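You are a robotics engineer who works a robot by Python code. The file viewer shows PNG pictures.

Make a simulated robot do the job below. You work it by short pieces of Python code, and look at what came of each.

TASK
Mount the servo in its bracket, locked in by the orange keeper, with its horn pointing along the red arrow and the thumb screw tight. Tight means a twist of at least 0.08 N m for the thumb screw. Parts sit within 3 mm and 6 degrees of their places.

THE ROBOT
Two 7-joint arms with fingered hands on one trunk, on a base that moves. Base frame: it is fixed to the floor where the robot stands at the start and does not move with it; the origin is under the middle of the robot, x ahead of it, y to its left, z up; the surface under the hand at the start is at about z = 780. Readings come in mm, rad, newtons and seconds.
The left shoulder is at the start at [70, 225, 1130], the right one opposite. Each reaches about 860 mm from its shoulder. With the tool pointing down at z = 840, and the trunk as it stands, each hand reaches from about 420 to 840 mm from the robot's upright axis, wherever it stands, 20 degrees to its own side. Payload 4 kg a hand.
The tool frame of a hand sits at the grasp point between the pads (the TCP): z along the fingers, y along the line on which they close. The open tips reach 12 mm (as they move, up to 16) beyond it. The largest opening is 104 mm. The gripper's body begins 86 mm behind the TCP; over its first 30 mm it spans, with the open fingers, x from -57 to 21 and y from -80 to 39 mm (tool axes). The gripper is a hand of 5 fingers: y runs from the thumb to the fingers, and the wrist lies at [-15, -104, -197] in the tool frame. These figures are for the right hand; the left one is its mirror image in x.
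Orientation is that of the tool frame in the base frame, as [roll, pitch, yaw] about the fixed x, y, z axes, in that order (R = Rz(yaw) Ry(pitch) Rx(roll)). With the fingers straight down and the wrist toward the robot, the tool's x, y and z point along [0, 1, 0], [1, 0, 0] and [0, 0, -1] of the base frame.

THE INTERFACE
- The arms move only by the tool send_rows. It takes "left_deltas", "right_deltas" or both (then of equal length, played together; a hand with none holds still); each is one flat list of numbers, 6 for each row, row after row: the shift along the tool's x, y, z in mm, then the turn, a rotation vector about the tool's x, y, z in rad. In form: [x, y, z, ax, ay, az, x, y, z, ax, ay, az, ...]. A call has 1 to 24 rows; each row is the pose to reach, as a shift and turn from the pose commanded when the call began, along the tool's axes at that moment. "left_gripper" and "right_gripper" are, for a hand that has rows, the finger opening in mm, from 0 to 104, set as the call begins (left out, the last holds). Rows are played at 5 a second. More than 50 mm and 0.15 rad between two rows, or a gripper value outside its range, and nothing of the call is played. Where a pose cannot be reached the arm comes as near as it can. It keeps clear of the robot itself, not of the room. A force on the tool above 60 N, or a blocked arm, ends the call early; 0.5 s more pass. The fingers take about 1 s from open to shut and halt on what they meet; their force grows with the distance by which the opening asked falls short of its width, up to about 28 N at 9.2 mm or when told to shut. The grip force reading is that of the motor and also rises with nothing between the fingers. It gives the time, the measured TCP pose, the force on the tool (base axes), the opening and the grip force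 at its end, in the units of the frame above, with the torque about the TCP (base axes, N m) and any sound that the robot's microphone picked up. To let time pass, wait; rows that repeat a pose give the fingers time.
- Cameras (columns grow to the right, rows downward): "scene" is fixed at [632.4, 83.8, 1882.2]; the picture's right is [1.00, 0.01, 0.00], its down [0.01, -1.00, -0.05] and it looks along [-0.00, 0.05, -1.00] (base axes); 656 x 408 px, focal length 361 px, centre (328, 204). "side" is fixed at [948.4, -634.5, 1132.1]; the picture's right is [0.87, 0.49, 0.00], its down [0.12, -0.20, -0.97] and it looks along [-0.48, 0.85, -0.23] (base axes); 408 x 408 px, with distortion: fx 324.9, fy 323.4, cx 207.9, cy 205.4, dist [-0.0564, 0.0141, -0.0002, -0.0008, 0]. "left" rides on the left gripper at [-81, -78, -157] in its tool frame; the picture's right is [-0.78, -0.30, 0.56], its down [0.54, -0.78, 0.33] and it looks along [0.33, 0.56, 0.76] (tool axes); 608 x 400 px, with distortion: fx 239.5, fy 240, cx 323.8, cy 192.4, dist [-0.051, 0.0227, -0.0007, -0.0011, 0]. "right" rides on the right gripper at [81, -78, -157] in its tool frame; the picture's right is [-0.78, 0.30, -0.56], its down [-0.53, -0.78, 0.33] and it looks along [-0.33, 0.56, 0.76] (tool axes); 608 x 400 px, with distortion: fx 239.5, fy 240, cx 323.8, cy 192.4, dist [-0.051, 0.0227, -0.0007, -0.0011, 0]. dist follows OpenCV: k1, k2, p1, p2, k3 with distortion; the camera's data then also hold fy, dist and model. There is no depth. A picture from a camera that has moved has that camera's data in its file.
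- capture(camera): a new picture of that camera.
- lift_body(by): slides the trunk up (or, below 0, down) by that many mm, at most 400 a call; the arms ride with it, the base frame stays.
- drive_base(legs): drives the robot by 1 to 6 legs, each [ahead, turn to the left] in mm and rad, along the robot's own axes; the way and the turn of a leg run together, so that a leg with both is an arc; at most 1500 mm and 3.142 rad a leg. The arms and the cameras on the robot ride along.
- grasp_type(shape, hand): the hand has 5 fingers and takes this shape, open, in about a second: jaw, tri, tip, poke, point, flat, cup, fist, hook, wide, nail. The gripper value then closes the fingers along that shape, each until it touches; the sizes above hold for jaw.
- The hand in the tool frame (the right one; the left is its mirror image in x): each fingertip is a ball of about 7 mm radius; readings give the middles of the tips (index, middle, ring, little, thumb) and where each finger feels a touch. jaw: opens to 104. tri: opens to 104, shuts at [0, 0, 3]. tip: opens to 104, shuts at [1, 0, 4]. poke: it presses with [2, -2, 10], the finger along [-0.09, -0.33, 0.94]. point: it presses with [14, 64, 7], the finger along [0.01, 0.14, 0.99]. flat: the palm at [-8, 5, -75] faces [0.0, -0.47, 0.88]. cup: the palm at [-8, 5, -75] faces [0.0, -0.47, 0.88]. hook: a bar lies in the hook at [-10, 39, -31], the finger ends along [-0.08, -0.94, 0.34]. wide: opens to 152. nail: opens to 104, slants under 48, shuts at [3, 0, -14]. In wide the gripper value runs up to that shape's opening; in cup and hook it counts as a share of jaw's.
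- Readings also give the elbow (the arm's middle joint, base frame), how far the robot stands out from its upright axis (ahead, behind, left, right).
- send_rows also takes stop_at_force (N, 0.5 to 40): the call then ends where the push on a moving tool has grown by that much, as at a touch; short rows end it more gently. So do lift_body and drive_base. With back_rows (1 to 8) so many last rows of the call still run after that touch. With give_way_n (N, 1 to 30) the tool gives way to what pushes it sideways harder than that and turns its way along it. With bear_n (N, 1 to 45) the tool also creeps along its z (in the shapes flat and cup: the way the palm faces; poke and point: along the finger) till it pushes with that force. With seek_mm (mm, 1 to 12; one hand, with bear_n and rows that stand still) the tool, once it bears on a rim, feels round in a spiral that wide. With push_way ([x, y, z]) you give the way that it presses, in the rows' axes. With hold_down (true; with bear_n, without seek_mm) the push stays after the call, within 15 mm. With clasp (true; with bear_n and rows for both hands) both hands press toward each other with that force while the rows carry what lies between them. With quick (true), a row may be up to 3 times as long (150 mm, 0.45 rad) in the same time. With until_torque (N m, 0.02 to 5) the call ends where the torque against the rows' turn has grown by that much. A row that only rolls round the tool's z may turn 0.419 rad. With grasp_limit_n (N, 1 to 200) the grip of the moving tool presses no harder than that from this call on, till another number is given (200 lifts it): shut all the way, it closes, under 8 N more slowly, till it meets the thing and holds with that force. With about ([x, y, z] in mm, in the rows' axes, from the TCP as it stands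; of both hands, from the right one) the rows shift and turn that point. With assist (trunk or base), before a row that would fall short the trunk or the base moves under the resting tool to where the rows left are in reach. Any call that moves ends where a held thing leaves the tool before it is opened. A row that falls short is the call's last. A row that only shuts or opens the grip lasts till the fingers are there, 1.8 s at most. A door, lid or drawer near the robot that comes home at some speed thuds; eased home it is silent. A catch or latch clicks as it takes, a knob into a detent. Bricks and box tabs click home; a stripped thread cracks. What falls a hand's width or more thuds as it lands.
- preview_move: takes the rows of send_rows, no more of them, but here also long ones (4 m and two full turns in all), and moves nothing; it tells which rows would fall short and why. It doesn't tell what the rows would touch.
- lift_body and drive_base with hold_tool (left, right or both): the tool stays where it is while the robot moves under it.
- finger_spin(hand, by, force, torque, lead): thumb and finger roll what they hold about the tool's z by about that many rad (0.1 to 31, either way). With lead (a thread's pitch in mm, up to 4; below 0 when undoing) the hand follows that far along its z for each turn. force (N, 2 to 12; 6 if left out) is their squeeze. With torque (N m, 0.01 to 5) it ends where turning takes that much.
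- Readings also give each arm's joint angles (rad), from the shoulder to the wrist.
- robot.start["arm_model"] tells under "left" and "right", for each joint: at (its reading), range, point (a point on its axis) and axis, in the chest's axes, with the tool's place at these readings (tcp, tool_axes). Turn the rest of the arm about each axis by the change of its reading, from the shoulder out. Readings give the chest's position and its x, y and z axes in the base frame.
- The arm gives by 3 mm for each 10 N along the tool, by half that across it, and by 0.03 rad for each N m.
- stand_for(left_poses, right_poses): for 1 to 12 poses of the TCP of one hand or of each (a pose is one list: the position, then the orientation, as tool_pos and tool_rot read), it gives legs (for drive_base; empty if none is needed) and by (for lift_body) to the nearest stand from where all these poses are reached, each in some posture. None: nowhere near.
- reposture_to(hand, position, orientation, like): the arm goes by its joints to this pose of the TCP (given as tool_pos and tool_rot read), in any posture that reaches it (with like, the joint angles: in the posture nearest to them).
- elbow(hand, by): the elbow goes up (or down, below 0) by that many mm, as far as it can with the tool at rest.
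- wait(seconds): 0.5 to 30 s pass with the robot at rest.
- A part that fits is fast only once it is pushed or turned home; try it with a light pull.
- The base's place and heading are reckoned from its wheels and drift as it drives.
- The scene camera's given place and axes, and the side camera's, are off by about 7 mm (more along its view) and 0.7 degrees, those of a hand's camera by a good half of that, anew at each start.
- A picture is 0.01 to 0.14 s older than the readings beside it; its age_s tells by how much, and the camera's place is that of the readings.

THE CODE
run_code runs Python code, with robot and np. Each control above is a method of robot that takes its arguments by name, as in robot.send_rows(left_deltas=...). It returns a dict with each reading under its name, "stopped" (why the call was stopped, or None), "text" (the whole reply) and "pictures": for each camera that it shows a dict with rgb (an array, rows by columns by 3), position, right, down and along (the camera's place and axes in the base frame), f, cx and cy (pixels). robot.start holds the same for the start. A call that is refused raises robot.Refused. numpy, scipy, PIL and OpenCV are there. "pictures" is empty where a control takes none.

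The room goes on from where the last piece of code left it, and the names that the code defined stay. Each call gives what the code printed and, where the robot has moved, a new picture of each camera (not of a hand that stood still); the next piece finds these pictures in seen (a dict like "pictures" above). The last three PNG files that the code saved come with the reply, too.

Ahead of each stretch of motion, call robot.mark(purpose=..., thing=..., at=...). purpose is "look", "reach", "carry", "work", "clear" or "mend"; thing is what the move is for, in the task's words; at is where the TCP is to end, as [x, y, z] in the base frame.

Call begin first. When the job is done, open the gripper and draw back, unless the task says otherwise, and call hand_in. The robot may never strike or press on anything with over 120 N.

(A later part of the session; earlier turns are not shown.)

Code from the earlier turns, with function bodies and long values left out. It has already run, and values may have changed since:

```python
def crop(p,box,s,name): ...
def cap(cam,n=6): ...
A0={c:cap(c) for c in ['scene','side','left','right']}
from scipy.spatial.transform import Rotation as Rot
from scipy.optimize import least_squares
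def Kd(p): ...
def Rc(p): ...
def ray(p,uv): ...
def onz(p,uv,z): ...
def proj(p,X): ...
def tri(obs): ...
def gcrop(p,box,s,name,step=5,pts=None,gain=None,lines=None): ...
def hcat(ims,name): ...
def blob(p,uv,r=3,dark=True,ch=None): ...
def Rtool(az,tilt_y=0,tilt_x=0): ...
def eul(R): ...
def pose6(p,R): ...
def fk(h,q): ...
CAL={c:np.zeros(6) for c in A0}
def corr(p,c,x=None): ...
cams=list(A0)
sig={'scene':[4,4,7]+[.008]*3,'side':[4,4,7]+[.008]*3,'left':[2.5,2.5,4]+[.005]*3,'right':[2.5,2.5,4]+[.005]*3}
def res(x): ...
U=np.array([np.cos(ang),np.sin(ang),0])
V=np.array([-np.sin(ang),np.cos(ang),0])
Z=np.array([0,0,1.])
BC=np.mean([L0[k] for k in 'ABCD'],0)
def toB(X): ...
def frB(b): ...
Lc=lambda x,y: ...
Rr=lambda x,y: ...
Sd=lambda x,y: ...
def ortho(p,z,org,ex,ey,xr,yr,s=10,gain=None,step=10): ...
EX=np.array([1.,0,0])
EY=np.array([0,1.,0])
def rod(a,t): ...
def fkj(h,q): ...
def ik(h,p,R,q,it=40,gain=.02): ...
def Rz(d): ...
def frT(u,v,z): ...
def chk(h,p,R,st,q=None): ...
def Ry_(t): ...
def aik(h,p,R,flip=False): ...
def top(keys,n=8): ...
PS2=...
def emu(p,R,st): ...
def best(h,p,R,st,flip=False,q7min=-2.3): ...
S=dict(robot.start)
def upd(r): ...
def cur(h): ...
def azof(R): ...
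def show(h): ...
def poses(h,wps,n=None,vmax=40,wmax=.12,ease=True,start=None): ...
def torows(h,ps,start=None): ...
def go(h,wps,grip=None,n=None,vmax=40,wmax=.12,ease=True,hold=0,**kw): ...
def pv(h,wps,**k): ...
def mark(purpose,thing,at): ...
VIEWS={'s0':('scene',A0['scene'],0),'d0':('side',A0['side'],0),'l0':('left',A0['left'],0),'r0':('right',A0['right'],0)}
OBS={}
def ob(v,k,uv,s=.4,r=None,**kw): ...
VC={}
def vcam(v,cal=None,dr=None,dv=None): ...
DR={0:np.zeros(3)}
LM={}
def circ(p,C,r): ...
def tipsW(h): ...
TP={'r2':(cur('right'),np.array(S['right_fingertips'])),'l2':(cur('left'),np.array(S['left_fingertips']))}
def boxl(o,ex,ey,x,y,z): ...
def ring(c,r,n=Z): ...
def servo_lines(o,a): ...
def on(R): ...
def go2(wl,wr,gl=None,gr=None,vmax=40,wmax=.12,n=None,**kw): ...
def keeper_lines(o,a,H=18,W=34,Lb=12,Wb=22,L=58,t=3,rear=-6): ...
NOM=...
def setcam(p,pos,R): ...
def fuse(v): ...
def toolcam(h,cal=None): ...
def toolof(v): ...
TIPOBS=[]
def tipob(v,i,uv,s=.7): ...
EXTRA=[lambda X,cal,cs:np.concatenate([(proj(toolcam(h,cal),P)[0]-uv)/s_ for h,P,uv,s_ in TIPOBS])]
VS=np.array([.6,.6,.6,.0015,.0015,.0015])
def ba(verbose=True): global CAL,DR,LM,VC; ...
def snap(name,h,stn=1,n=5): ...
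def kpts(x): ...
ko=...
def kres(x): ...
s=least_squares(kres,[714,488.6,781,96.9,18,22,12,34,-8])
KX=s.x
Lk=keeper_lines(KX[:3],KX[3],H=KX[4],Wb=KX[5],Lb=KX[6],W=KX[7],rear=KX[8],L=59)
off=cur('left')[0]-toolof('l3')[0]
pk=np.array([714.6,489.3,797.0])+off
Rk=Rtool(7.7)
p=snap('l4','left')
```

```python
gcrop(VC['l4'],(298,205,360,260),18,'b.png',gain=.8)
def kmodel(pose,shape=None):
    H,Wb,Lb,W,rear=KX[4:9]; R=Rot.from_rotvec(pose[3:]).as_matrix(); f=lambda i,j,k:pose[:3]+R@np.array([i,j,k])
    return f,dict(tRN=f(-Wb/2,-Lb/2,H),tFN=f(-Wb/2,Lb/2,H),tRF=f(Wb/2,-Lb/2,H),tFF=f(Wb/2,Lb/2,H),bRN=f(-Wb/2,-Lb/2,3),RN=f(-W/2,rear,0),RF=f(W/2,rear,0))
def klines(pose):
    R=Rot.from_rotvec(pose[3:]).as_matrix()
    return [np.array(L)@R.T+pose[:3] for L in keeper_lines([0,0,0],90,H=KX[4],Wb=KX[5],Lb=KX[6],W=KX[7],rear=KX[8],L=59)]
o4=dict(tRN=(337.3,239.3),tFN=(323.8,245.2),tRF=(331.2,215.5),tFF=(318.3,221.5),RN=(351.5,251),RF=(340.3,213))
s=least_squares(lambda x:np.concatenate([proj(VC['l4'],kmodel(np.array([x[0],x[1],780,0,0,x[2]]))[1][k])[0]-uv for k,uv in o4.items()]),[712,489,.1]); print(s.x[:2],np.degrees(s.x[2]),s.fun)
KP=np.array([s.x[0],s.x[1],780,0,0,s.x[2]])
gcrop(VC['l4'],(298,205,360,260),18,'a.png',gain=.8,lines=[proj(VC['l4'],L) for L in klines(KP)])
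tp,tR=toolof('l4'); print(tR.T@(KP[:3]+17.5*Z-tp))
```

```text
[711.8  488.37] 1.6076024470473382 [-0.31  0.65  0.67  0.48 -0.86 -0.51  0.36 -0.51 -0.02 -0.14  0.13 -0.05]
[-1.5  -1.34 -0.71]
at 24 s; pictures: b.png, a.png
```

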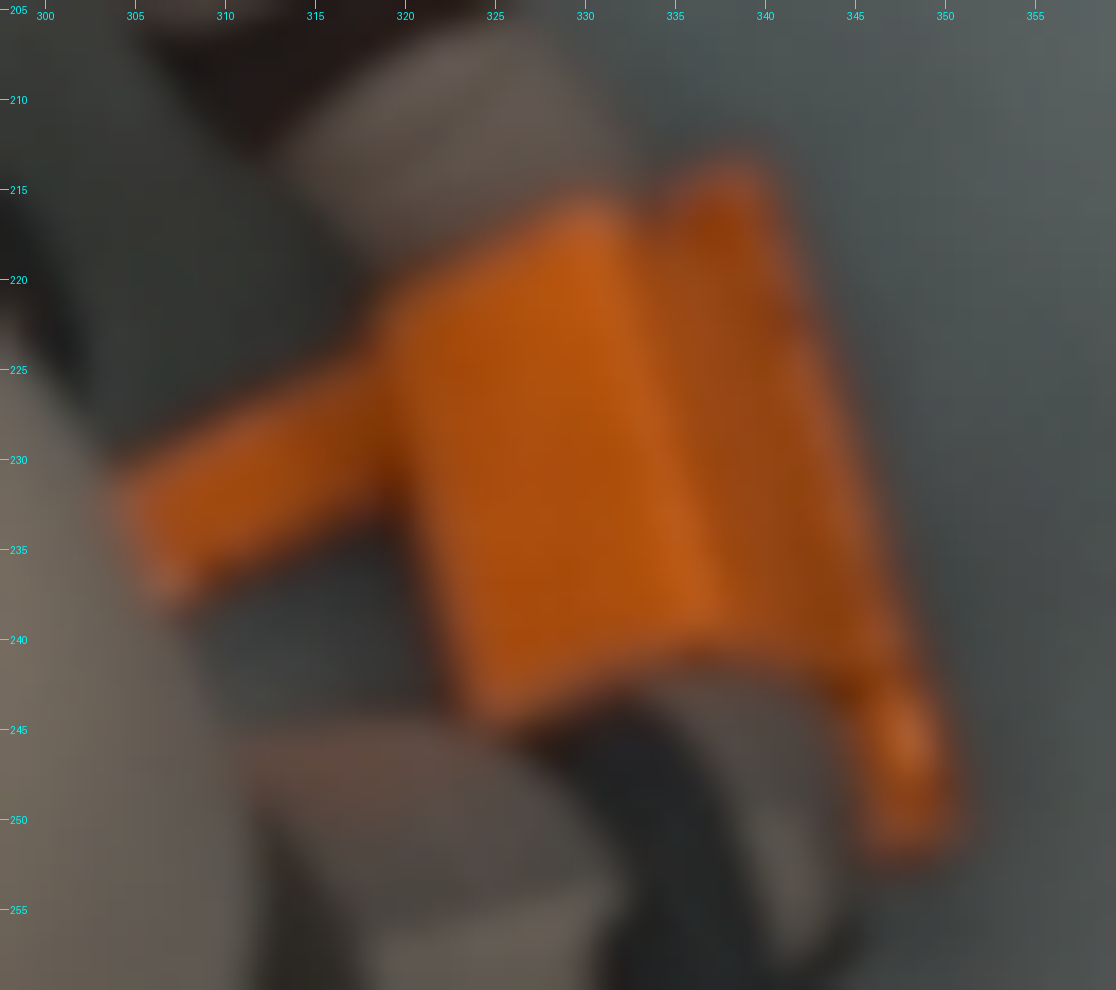

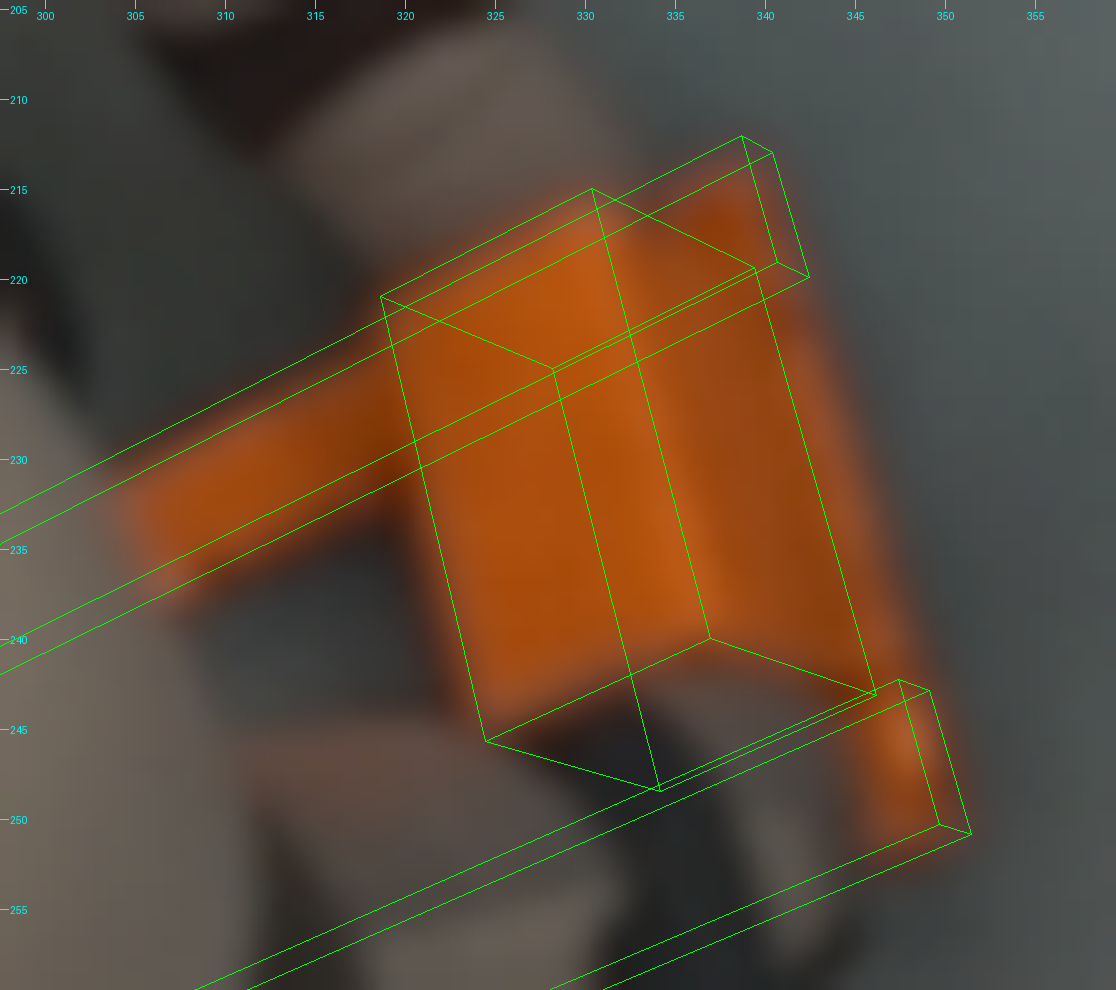

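```python
def setB():
    global BC,U,V,BANG
    BC=np.mean([LM[k] for k in 'ABCD'],0); BC[2]=0
    v=(LM['A']+LM['B']-LM['C']-LM['D']); v[2]=0; v/=np.linalg.norm(v); u=(LM['B']+LM['C']-LM['A']-LM['D']); u[2]=0; u/=np.linalg.norm(u)
    BANG=np.degrees(np.arctan2(-v[0],v[1]))*.7+.3*np.degrees(np.arctan2(u[1],u[0])); U=np.array([np.cos(np.radians(BANG)),np.sin(np.radians(BANG)),0]); V=np.cross(Z,U); print(BC,BANG)
setB()
cp=np.array(S['chest position']); ST=(cp@U,cp@V,18.8-21)
print(ST)
for l in [150,200,230,260,290]:
    print(l,{k:round(float(best(*PS2[k],ST+(l,))[0]),2) for k in ['R2b','L2','L3','L4','R3','R4']},round(best(*PS2['L4'],ST+(l,),q7min=-3)[0],2),round(best(*PS2['L4'],ST+(l,),flip=True)[0],2),best(*PS2['R2b'],ST+(l,))[1])
for l in [0,150,230,280]:
    print(l); pv('right',[(frB([8.4,22,885-l]),Rtool(21,-15)),(frB([8.4,22,842-l]),Rtool(21,-15))])
```

```text
[493.07 141.3    0.  ] 20.89416853071853
(np.float64(227.67484711828007), np.float64(-92.80115295441009), -2.1999999999999993)
150 {'R2b': 0.15, 'L2': 0.38, 'L3': 0.92, 'L4': -0.29, 'R3': 0.23, 'R4': 0.37} 0.32 0.35 [ 1.12 -0.23 -2.11  1.79  0.63 -1.85  2.1 ]
200 {'R2b': 0.19, 'L2': 0.52, 'L3': 0.76, 'L4': -0.16, 'R3': 0.4, 'R4': 0.56} 0.28 0.34 [ 0.99 -0.21 -2.15  1.66  0.49 -1.79  2.04]
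230 {'R2b': 0.23, 'L2': 0.61, 'L3': 0.65, 'L4': -0.08, 'R3': 0.5, 'R4': 0.65} 0.25 0.35 [ 0.84 -0.15 -2.08  1.57  0.32 -1.78  1.92]
260 {'R2b': 0.28, 'L2': 0.66, 'L3': 0.52, 'L4': -0.0, 'R3': 0.62, 'R4': 0.73} 0.21 0.34 [ 0.69 -0.11 -2.    1.47  0.14 -1.73  1.81]
290 {'R2b': 0.28, 'L2': 0.7, 'L3': 0.37, 'L4': 0.05, 'R3': 0.73, 'R4': 0.72} 0.18 0.38 [ 0.6  -0.11 -1.96  1.36  0.05 -1.65  1.77]
0
every row is in reach
right fingertips at the last pose, as now bent (base frame): [[504.0, 176.0, 836.0], [510.0, 160.0, 841.0], [493.0, 156.0, 912.0], [494.0, 146.0, 920.0], [479.0, 158.0, 839.0]]
150
every row is in reach
right fingertips at the last pose, as now bent (base frame): [[505.0, 176.0, 686.0], [511.0, 160.0, 691.0], [493.0, 156.0, 762.0], [495.0, 146.0, 770.0], [479.0, 158.0, 689.0]]
230
every row is in reach
right fingertips at the last pose, as now bent (base frame): [[505.0, 176.0, 606.0], [511.0, 161.0, 611.0], [493.0, 156.0, 682.0], [495.0, 146.0, 690.0], [480.0, 158.0, 609.0]]
280
every row is in reach
right fingertips at the last pose, as now bent (base frame): [[505.0, 176.0, 556.0], [511.0, 161.0, 561.0], [493.0, 157.0, 632.0], [495.0, 146.0, 640.0], [480.0, 158.0, 559.0]]
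at 24 s; pictures: scene, side
```

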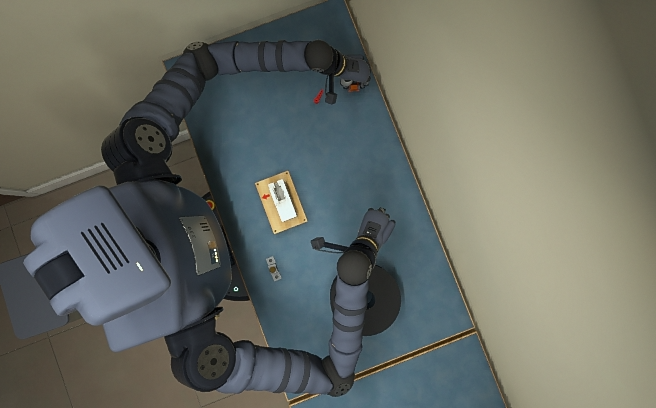

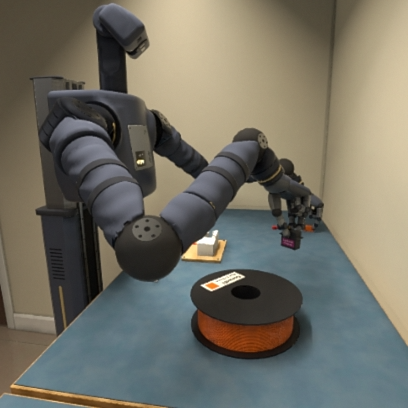

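```python
mark('carry','orange keeper',cur('left')[0]+[0,0,260])
r=upd(robot.lift_body(by=260,hold_tool='right')); show('left'); show('right'); print(S.get('left_touch'),S.get('right_touch'))
Rp=Rtool(BANG,-15); pp=frB([8.4,24.5,880])
mark('carry','servo',frB([8.4,24.5,846]))
if S['stopped'] is None:
    pv('right',[(pp+[12,-4,14],Rtool(BANG+2,-15)),(pp,Rp)])
    r=go('right',[(pp+[12,-4,14],Rtool(BANG+2,-15)),(pp,Rp)],vmax=35)
    p=snap('r6','right'); snap('l5','left'); snap('d6','side'); snap('s6','scene')
    gcrop(VC['r6'],(200,150,380,320),7,'a.png',step=10)
```

```text
left p [ 713.6  490.8 1057.1] az 7.4 z [-0.002, -0.0, -1.0] F [-0.4, -0.1, 0.4] T [0.0, 0.01, 0.0] w 13.6 gf 15.8 
  q [0.599, 0.815, -0.546, 1.611, 0.831, -1.133, 0.22] elb [301.7, 499.2, 1205.1] chest [245.8, -5.4, 1390.1] stopped None
right p [759.   70.6 904. ] az 70.0 z [0.244, -0.086, -0.966] F [0.3, -1.1, -0.1] T [0.01, 0.02, -0.02] w 14.0 gf 16.1 
  q [0.503, 0.569, -1.058, 1.677, 0.415, -0.836, 0.058] elb [575.8, -303.1, 1143.3] chest [245.8, -5.4, 1390.1] stopped None
[[-0.5, 9.2, 4.0], None, None, None, [0.3, -12.6, 2.9]] [[7.9, 8.9, 3.9], [-9.2, 8.6, 4.4], None, None, [-0.2, -10.9, 3.1]]
every row is in reach
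right fingertips at the last pose, as now bent (base frame): [[502.0, 178.0, 874.0], [508.0, 162.0, 878.0], [490.0, 158.0, 950.0], [492.0, 148.0, 958.0], [477.0, 160.0, 877.0]]
right p [489.6 166.6 881.5] az 21.1 z [0.101, -0.241, -0.965] F [0.2, -0.3, -0.1] T [0.03, 0.01, 0.01] w 14.0 gf 16.1 
  q [0.061, -0.07, -1.29, 1.59, -0.66, -1.658, 1.098] elb [395.4, -147.3, 1063.7] chest [244.9, -5.1, 1390.9] stopped None
at 31 s; pictures: scene, right, left, side, a.png
```

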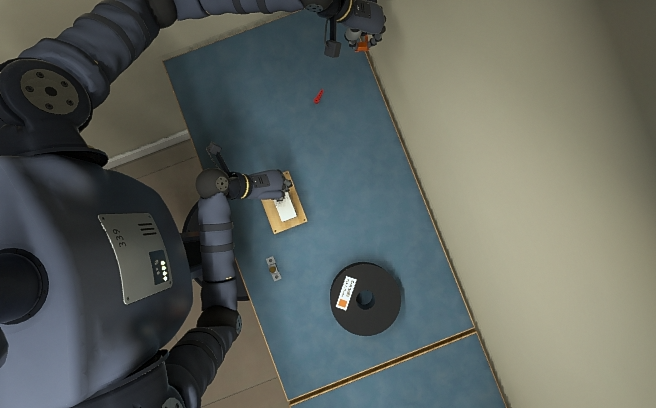

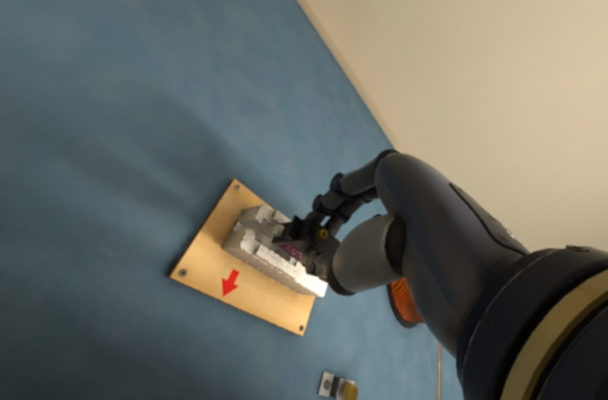

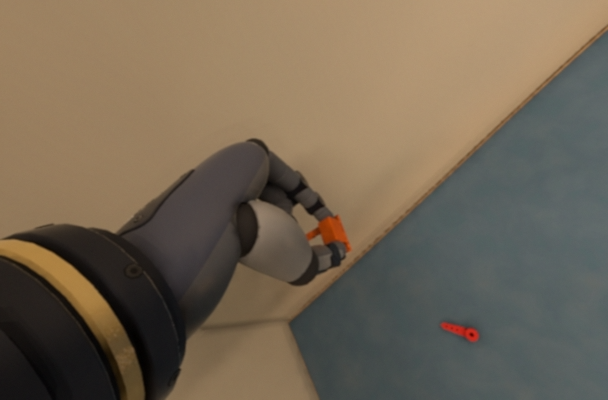

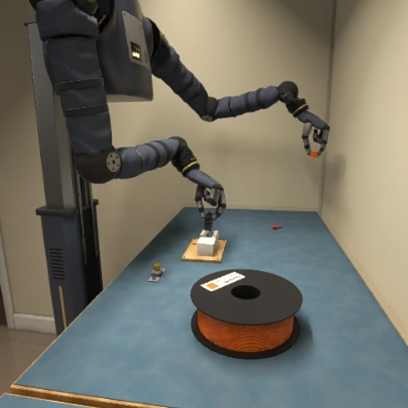

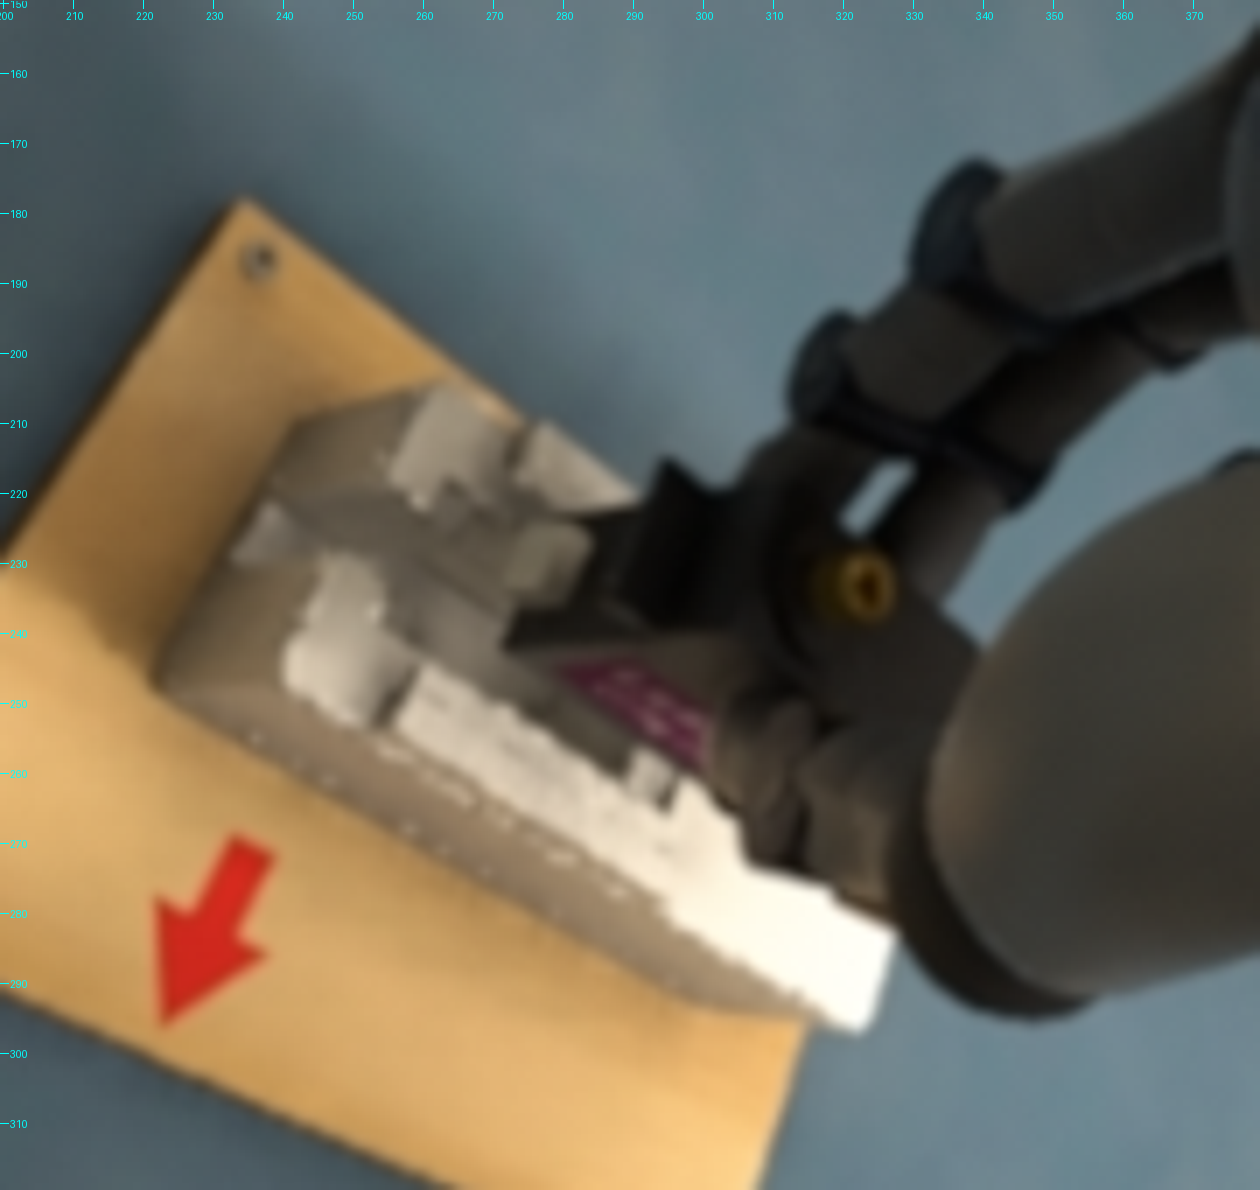

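```python
print(proj(VC['r6'],[LM[k] for k in['A','B','D','H1']]))
print(ob('r6','B',(236.7,186.3),.3,3.5,ch=(1,0,0)),ob('r6','A',(183.3,272.8),.3,4.5,ch=(1,0,0)),ob('r6','D',(301.5,328.2),.3,3,ch=(1,0,0)),ob('r6','H1',(327,383.5),.4,5))
ob('l5','horn',(471.5,334.5),.3,2.5,ch=(1,0,0))
ba(); setB()
BR=dict(uc=8.4,zd=824.6,zr=831.2,zl=821.8,v0=1.7,v1=42.7)
def brk_lines():
    b=BR; o=BC+b['uc']*U
    rect=lambda u0,u1,v0,v1,z:[o+u*U+v*V+z*Z for u,v in[(u0,v0),(u1,v0),(u1,v1),(u0,v1),(u0,v0)]]
    return boxl(o,U,V,(-23,23),(-58,58),(788.5,b['zd']))+[rect(-10.5,10.5,b['v0'],b['v1'],b['zl']),rect(-11,11,b['v0']-7.5,b['v1']+7.5,b['zd']),rect(-23,-14.5,-8,44,b['zr']),rect(14.5,23,-8,44,b['zr']),rect(-5.5,5.5,b['v1'],58,b['zd'])]
LB=brk_lines()
gcrop(VC['r6'],(215,190,345,305),10,'a.png',step=10,gain=.8,lines=[proj(VC['r6'],L) for L in LB])
gcrop(VC['l1'],(475,150,608,305),8,'b.png',step=10,gain=1.6,lines=[proj(VC['l1'],L) for L in LB])
gcrop(VC['d6'],(185,200,230,260),18,'c.png',gain=.8)
```

```text
[[181.31 270.05]
 [236.01 184.88]
 [300.14 326.33]
 [325.53 382.26]]
[236.97 186.56] [182.8  272.39] [300.96 327.73] [333.39 384.77]
cost 46.0 265
d0 {'horn': [0.3, -0.5], 'kRF': [-0.7, 0.2]}
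r0 {'H1': [0.7, 0.3]}
r2 {'C': [-1.1, 0.3]}
r6 {'H1': [-4.5, -0.1]}
scene [0.63 1.74 9.2 ] [-0.35  0.17  0.33] sd [3.51 3.63 2.4 ] [0.19 0.19 0.14]
side [-1.49 -1.    3.93] [ 0.03 -0.16 -0.01] sd [2.06 2.12 2.52] [0.13 0.13 0.18]
left [-0.69  4.69 -1.47] [-0.22  0.23  0.1 ] sd [0.68 0.68 1.22] [0.15 0.14 0.12]
right [ 3.34 -1.61 -1.69] [-0.06 -0.17  0.22] sd [0.63 0.59 1.27] [0.12 0.13 0.12]
drift {0: (array([-1.18,  0.02]), np.float64(0.04205054489972547))}
A [422.2  193.44 790.13] [0.9  0.77 0.88]
B [509.19 226.88 790.14] [0.81 0.65 0.88]
C [563.03  86.84 790.14] [0.92 0.65 0.88]
D [476.05  53.4  790.1 ] [1.02 0.76 0.88]
H1 [462.16 -35.87 786.89] [1.22 0.99 1.1 ]
H2 [480.12 -83.   786.88] [1.31 0.93 1.1 ]
h1 [613.55 477.64 787.01] [0.79 1.08 2.17]
h2 [610.22 471.69 786.82] [0.96 1.76 4.46]
h3 [606.74 465.94 785.69] [0.79 0.98 2.06]
horn [598.19 450.04 789.83] [0.77 0.82 1.6 ]
kRF [732.09 484.67 780.94] [1.05 1.22 2.02]
kRN [697.87 480.52 778.83] [0.91 1.2  2.09]
keep [713.43 488.22 799.01] [0.91 1.06 1.71]
l1 [684.87 -70.48 845.01] [1.02 0.79 1.03]
l2 [714.06 -80.72 845.  ] [1.03 0.81 1.03]
or [ 674.88 -147.12  845.01] [1.23 0.93 1.02]
shaft [889.62  22.31 828.36] [1.04 0.84 1.16]
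tc [122.04 576.6  778.35] [2.62 2.92 2.96]
[492.62 140.14   0.  ] 21.03024123378799
at 31 s; pictures: a.png, b.png, c.png
```

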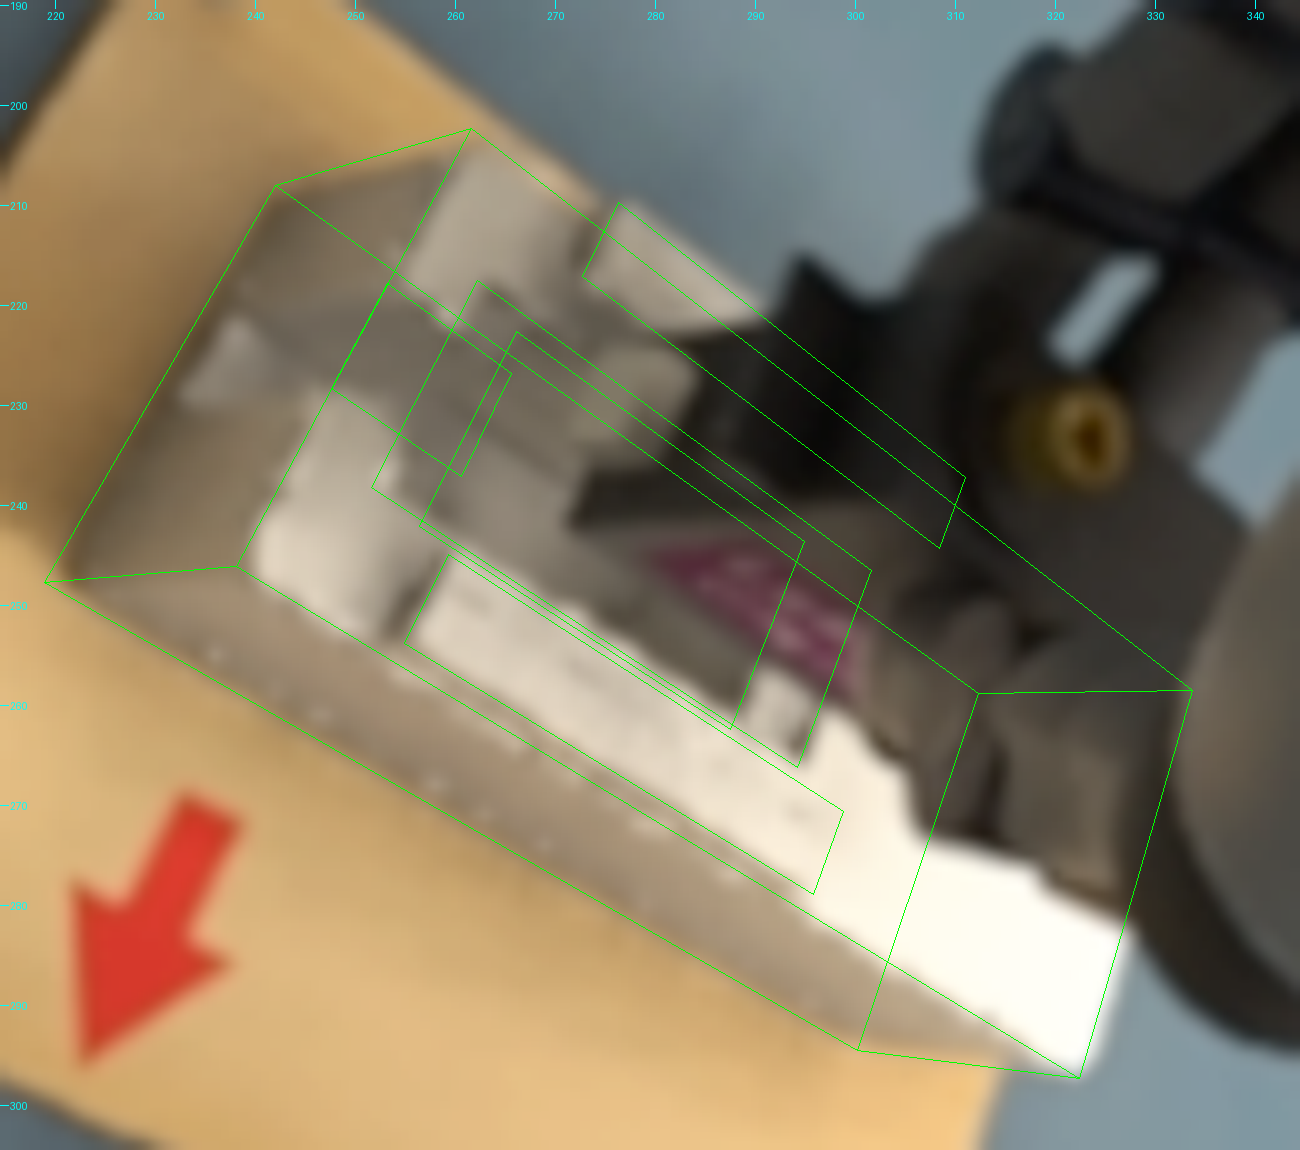

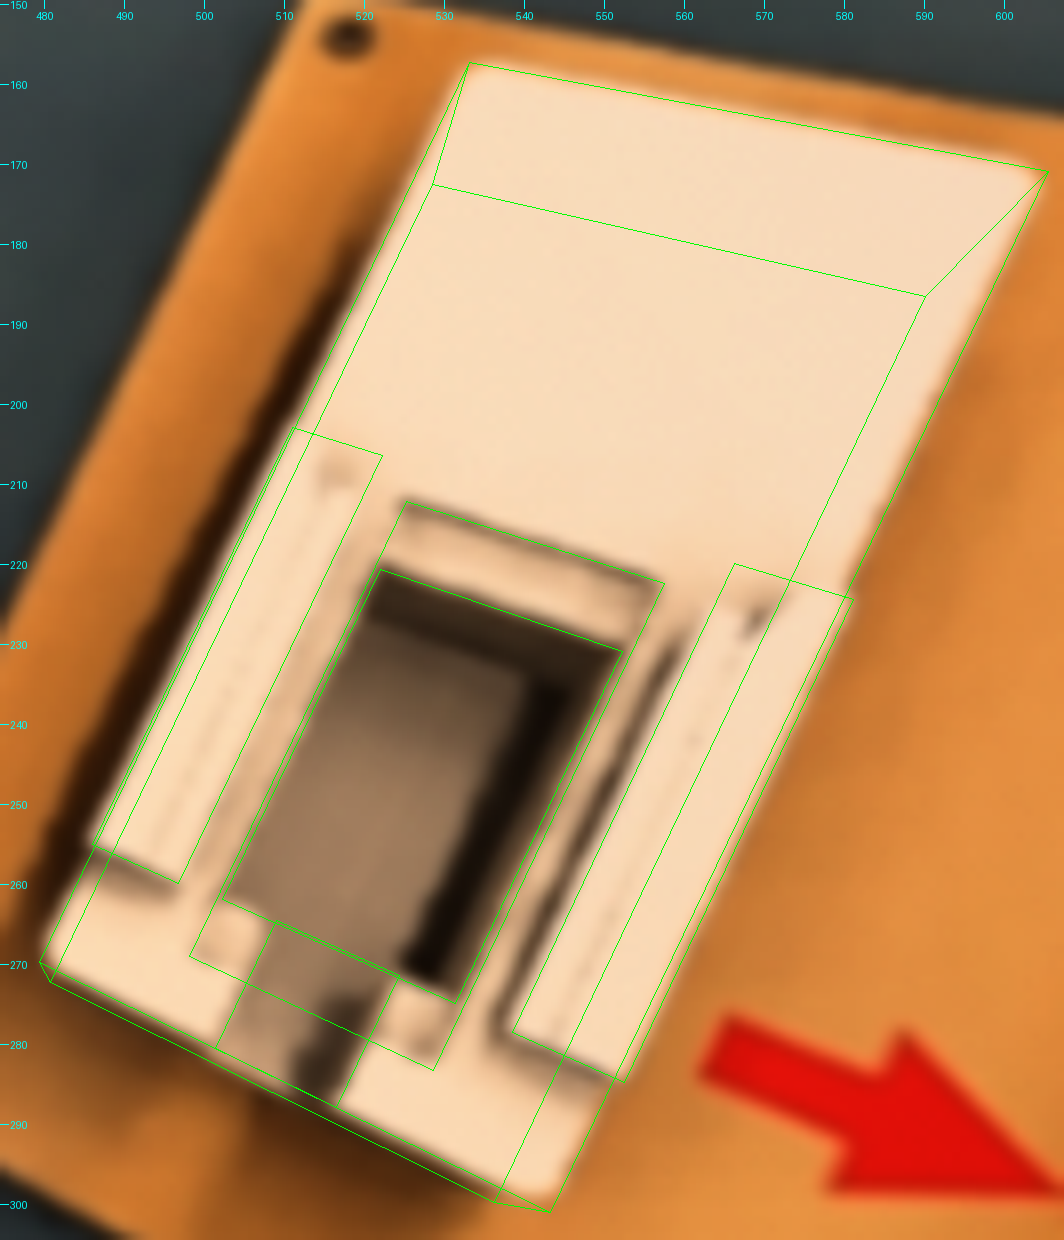

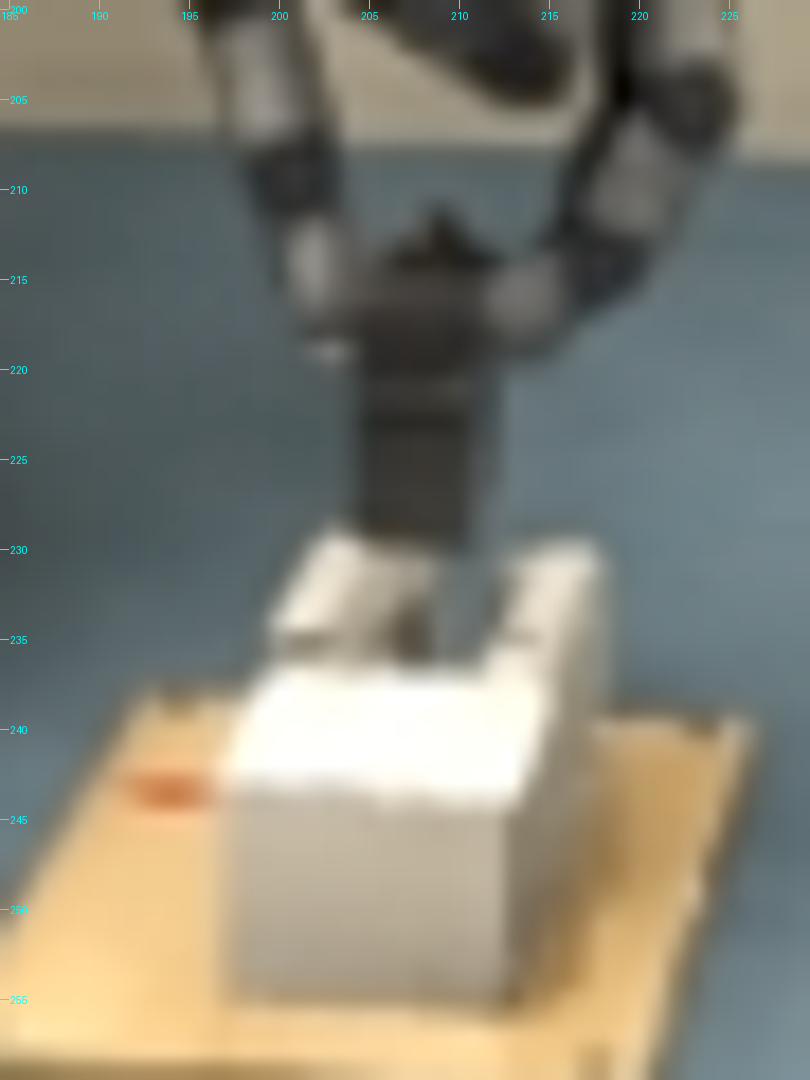

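```python
del OBS['r6','H1']; ob('r4','shaft',(323.7,232.3),.6); ba(False); setB(); LB=brk_lines()
def spts(d):  # servo frame: x away from the nub, y far side, z up from the base
    L,H,Lt,zt,so,sh=d
    return dict(shaft=[-so,0,sh],bN=[-L/2,-10,0],tabF=[-Lt/2,10,zt+2.5],topFn=[-L/2,10,H],topFe=[L/2,10,H],tabNe=[Lt/2,-10,zt],bNe=[L/2,-10,0],topNn=[-L/2,-10,H],topNe=[L/2,-10,H],tabNn=[-Lt/2,-10,zt])
so_={'r2':dict(shaft=(300.7,233.6),bN=(272.8,238.3),tabF=(285.3,223.0),topFe=(311.9,237.7),tabNe=(305.5,251.3),topFn=(293.8,224.6)),
'r3':dict(shaft=(298.9,237.9),bN=(254.0,245.3),tabF=(274,220.5),topFn=(288.5,223.3)),
'r4':dict(shaft=(323.7,232.3),bN=(272.1,241.2),tabF=(295,212.8)),
'd0':dict(shaft=(344.7,282.3),bN=(336.7,304.2),bNe=(357.6,308.2),topNn=(339,287.2),topNe=(359.5,290.8),tabNn=(334.6,292),tabNe=(362.7,297.1)),
'l1':dict(shaft=(368.7,18.2)),'s0':dict(shaft=(416.7,241.9))}
def sres(x):
    P=spts(x[4:]); R=rod(Z,x[3]); r=[]
    for v,d in so_.items():
        for k,uv in d.items(): r+=list((proj(VC[v],x[:3]+R@P[k])[0]-uv)/.5)
    return np.r_[r,(x[2]-781)/1]
s=least_squares(sres,[900,23,781,.06,40,38,54,26.5,10,47]); SX=s.x; print(SX,np.degrees(SX[3]),s.cost)
P=spts(SX[4:]); tp4,tR4=toolof('r4'); Rin=tR4.T@rod(Z,SX[3]); pin=tR4.T@(SX[:3]-tp4); print('in hand',pin,pin+Rin@[0,0,SX[5]-4])
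o6=dict(shaft=(323.5,233.2),bN=(270.6,242.5),tabF=(294.3,214.5)); tc=toolcam('right')
base={k:np.array(so_['r4'][k])-proj(tc,pin+Rin@P[k])[0] for k in o6}; print(base)
gp=np.array([0,0,3.5])
def inh(x):
    dR=Rot.from_rotvec(x[3:]).as_matrix(); return gp+dR@(pin-gp)+x[:3],dR@Rin
def f(x):
    p_,R_=inh(x); return np.r_[np.concatenate([(proj(tc,p_+R_@P[k])[0]+base[k]-o6[k])/.4 for k in o6]),x[:3]/[.7,1.2,.7],x[3:]/.025]
s=least_squares(f,np.zeros(6)); print(s.x[:3],np.degrees(s.x[3:]),s.fun); pin2,Rin2=inh(s.x)
tp,tR=toolof('r6'); ps,Rs_=tp+tR@pin2,tR@Rin2; RB=np.array([U,V,Z]).T
print('tool',toB(tp),'servo base',toB(ps),'top',toB(ps+Rs_@[0,0,38]),'axes in B',np.round(RB.T@Rs_,3))
def slines(p_,R_):
    L,H,Lt,zt,so,sh=SX[4:]; o=np.zeros(3)
    return [np.array(l)@R_.T+p_ for l in boxl(o,EX,EY,(-L/2,L/2),(-10,10),(0,H))+boxl(o,EX,EY,(-Lt/2,Lt/2),(-10,10),(zt,zt+2.5))+[ring(np.array([-so,0,sh]),3.5)]]
Ls=slines(ps,Rs_)
hcat([gcrop(VC['r6'],(262,205,345,275),9,None,gain=.6,lines=[proj(VC['r6'],L) for L in Ls]),gcrop(VC['d6'],(193,205,223,250),18,None,gain=.7,lines=[proj(VC['d6'],L) for L in Ls[:12:]+LB[:2]+LB[8:10]])],'a.png')
```

```text
cost 19.9 271
d0 {'kRF': [-0.8, 0.2]}
r1 {'or': [-0.3, -0.7]}
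r2 {'C': [-1.1, 0.1]}
[492.26 139.88   0.  ] 20.995029256498174
[898.7   22.56 782.56   0.1   39.17  38.35  53.66  24.85   9.77  46.91] 5.468734624005712 11.083616064368949
in hand [ 6.93 -0.31 34.27] [-1.92 -0.35  1.08]
{'shaft': array([ 0.18, -0.13]), 'bN': array([ 0.23, -0.39]), 'tabF': array([-0.4 ,  0.09])}
[ 0.18 -1.08  0.25] [ 0.81  1.08 -0.65] [-0.28  0.64  0.74  0.4  -0.16 -1.22  0.26 -0.9   0.35  0.57  0.75 -0.45]
tool [  7.63  26.12 881.89] servo base [  5.95  24.61 846.69] top [  6.3   23.98 884.68] axes in B [[ 0.04  1.    0.01]
 [-1.    0.04 -0.02]
 [-0.02 -0.01  1.  ]]
at 31 s; pictures: a.png
```

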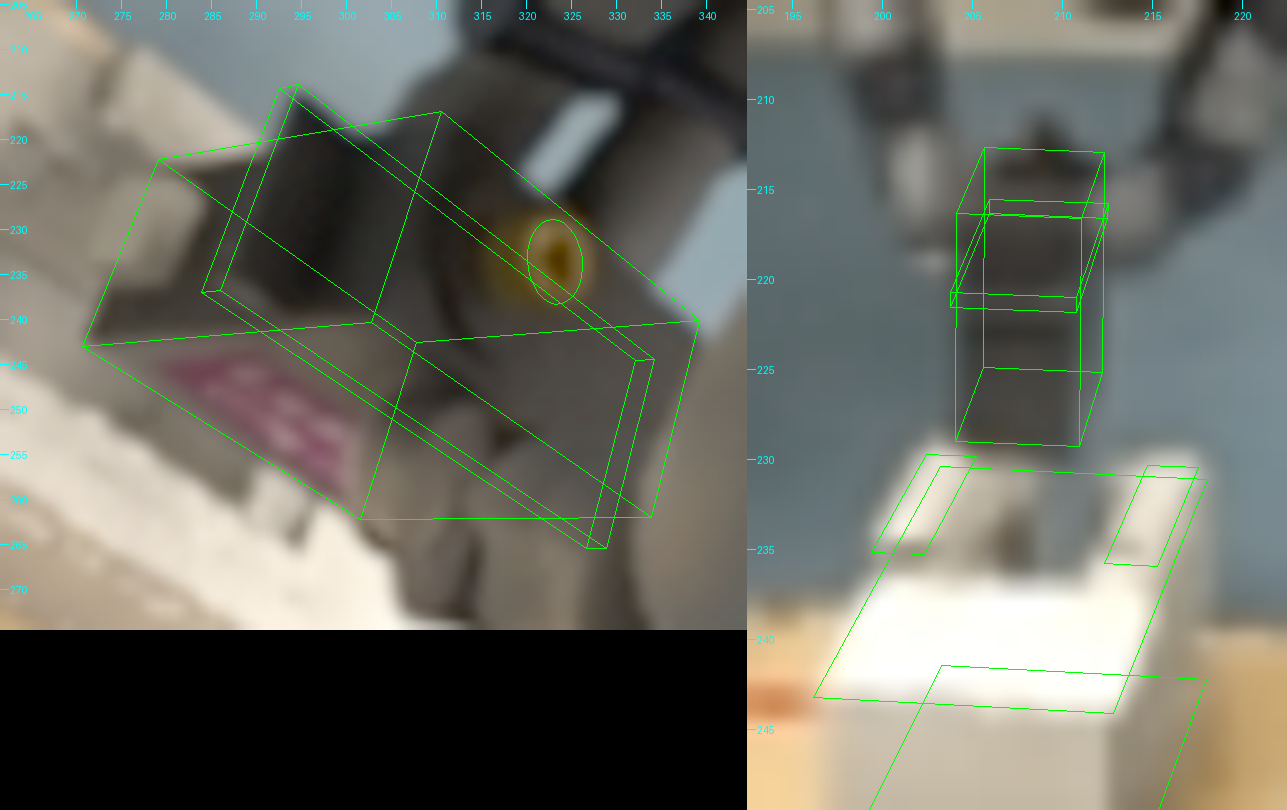

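```python
def rel(h,d,rz=0,about=None):
    p,R=cur(h); Rr_=Rz(rz); a=p if about is None else about
    return a+Rr_@(p-a)+d[0]*U+d[1]*V+d[2]*Z,Rr_@R
r=go('right',[rel('right',(2.2,-1.8,-9),-1),rel('right',(2.2,-1.8,-18.5),-1)],n=4,stop_at_force=3)
def reg(v,keys='ABCD',rad=None,pr=True):
    # place a hand view from the board's screws, with its reading as a weak prior
    h=VIEWS[v][0]; c0=vcam(v); got={}
    for k in keys:
        uv=proj(c0,LM[k])[0]; dist=np.linalg.norm(LM[k]-c0['position']); got[k]=ob(v,k,uv,.3,rad or max(3,950/dist),ch=(1,0,0))
    def f(x):
        c=vcam(v,dv=x); return np.r_[np.concatenate([(proj(c,LM[k])[0]-got[k])/.25 for k in got]),x/VS]
    s=least_squares(f,np.zeros(6),x_scale=VS); VC[v]=vcam(v,dv=s.x)
    if pr: print(v,'reg',s.x[:3],np.degrees(s.x[3:]),s.fun[:2*len(got)]*.25,'tool B',toB(toolof(v)[0]),'az',round(azof(toolof(v)[1])-BANG,2))
    return VC[v]
snap('r7','right'); snap('d7','side'); reg('r7','ABD')
tp,tR=toolof('r7'); ps,Rs_=tp+tR@pin2,tR@Rin2; print('servo base',toB(ps)); Ls=slines(ps,Rs_)
gcrop(VC['r7'],(245,195,335,280),13,'a.png',gain=.6)
hcat([gcrop(VC['r7'],(245,195,335,280),9,None,gain=.6,lines=[proj(VC['r7'],L) for L in Ls[:6]+LB[6:]]),gcrop(VC['d7'],(193,205,223,250),18,None,gain=.7,lines=[proj(VC['d7'],L) for L in Ls[:6]+LB[8:10]])],'b.png')
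```

```text
right p [495.  164.5 862.2] az 20.0 z [0.089, -0.243, -0.966] F [-0.5, 1.1, -0.9] T [0.0, 0.03, 0.0] w 14.5 gf 16.2 
  q [0.14, -0.051, -1.361, 1.525, -0.56, -1.662, 1.213] elb [420.9, -145.9, 1066.5] chest [245.1, -5.1, 1391.3] stopped None
r7 reg [-1.11 -0.45 -0.09] [-0.02 -0.06  0.04] [-0.1  -0.36 -0.15  0.27  0.11  0.12] tool B [ 10.82  22.64 861.42] az -1.06
servo base [  8.83  21.26 826.23]
at 32 s; pictures: scene, right, side, a.png, b.png
```

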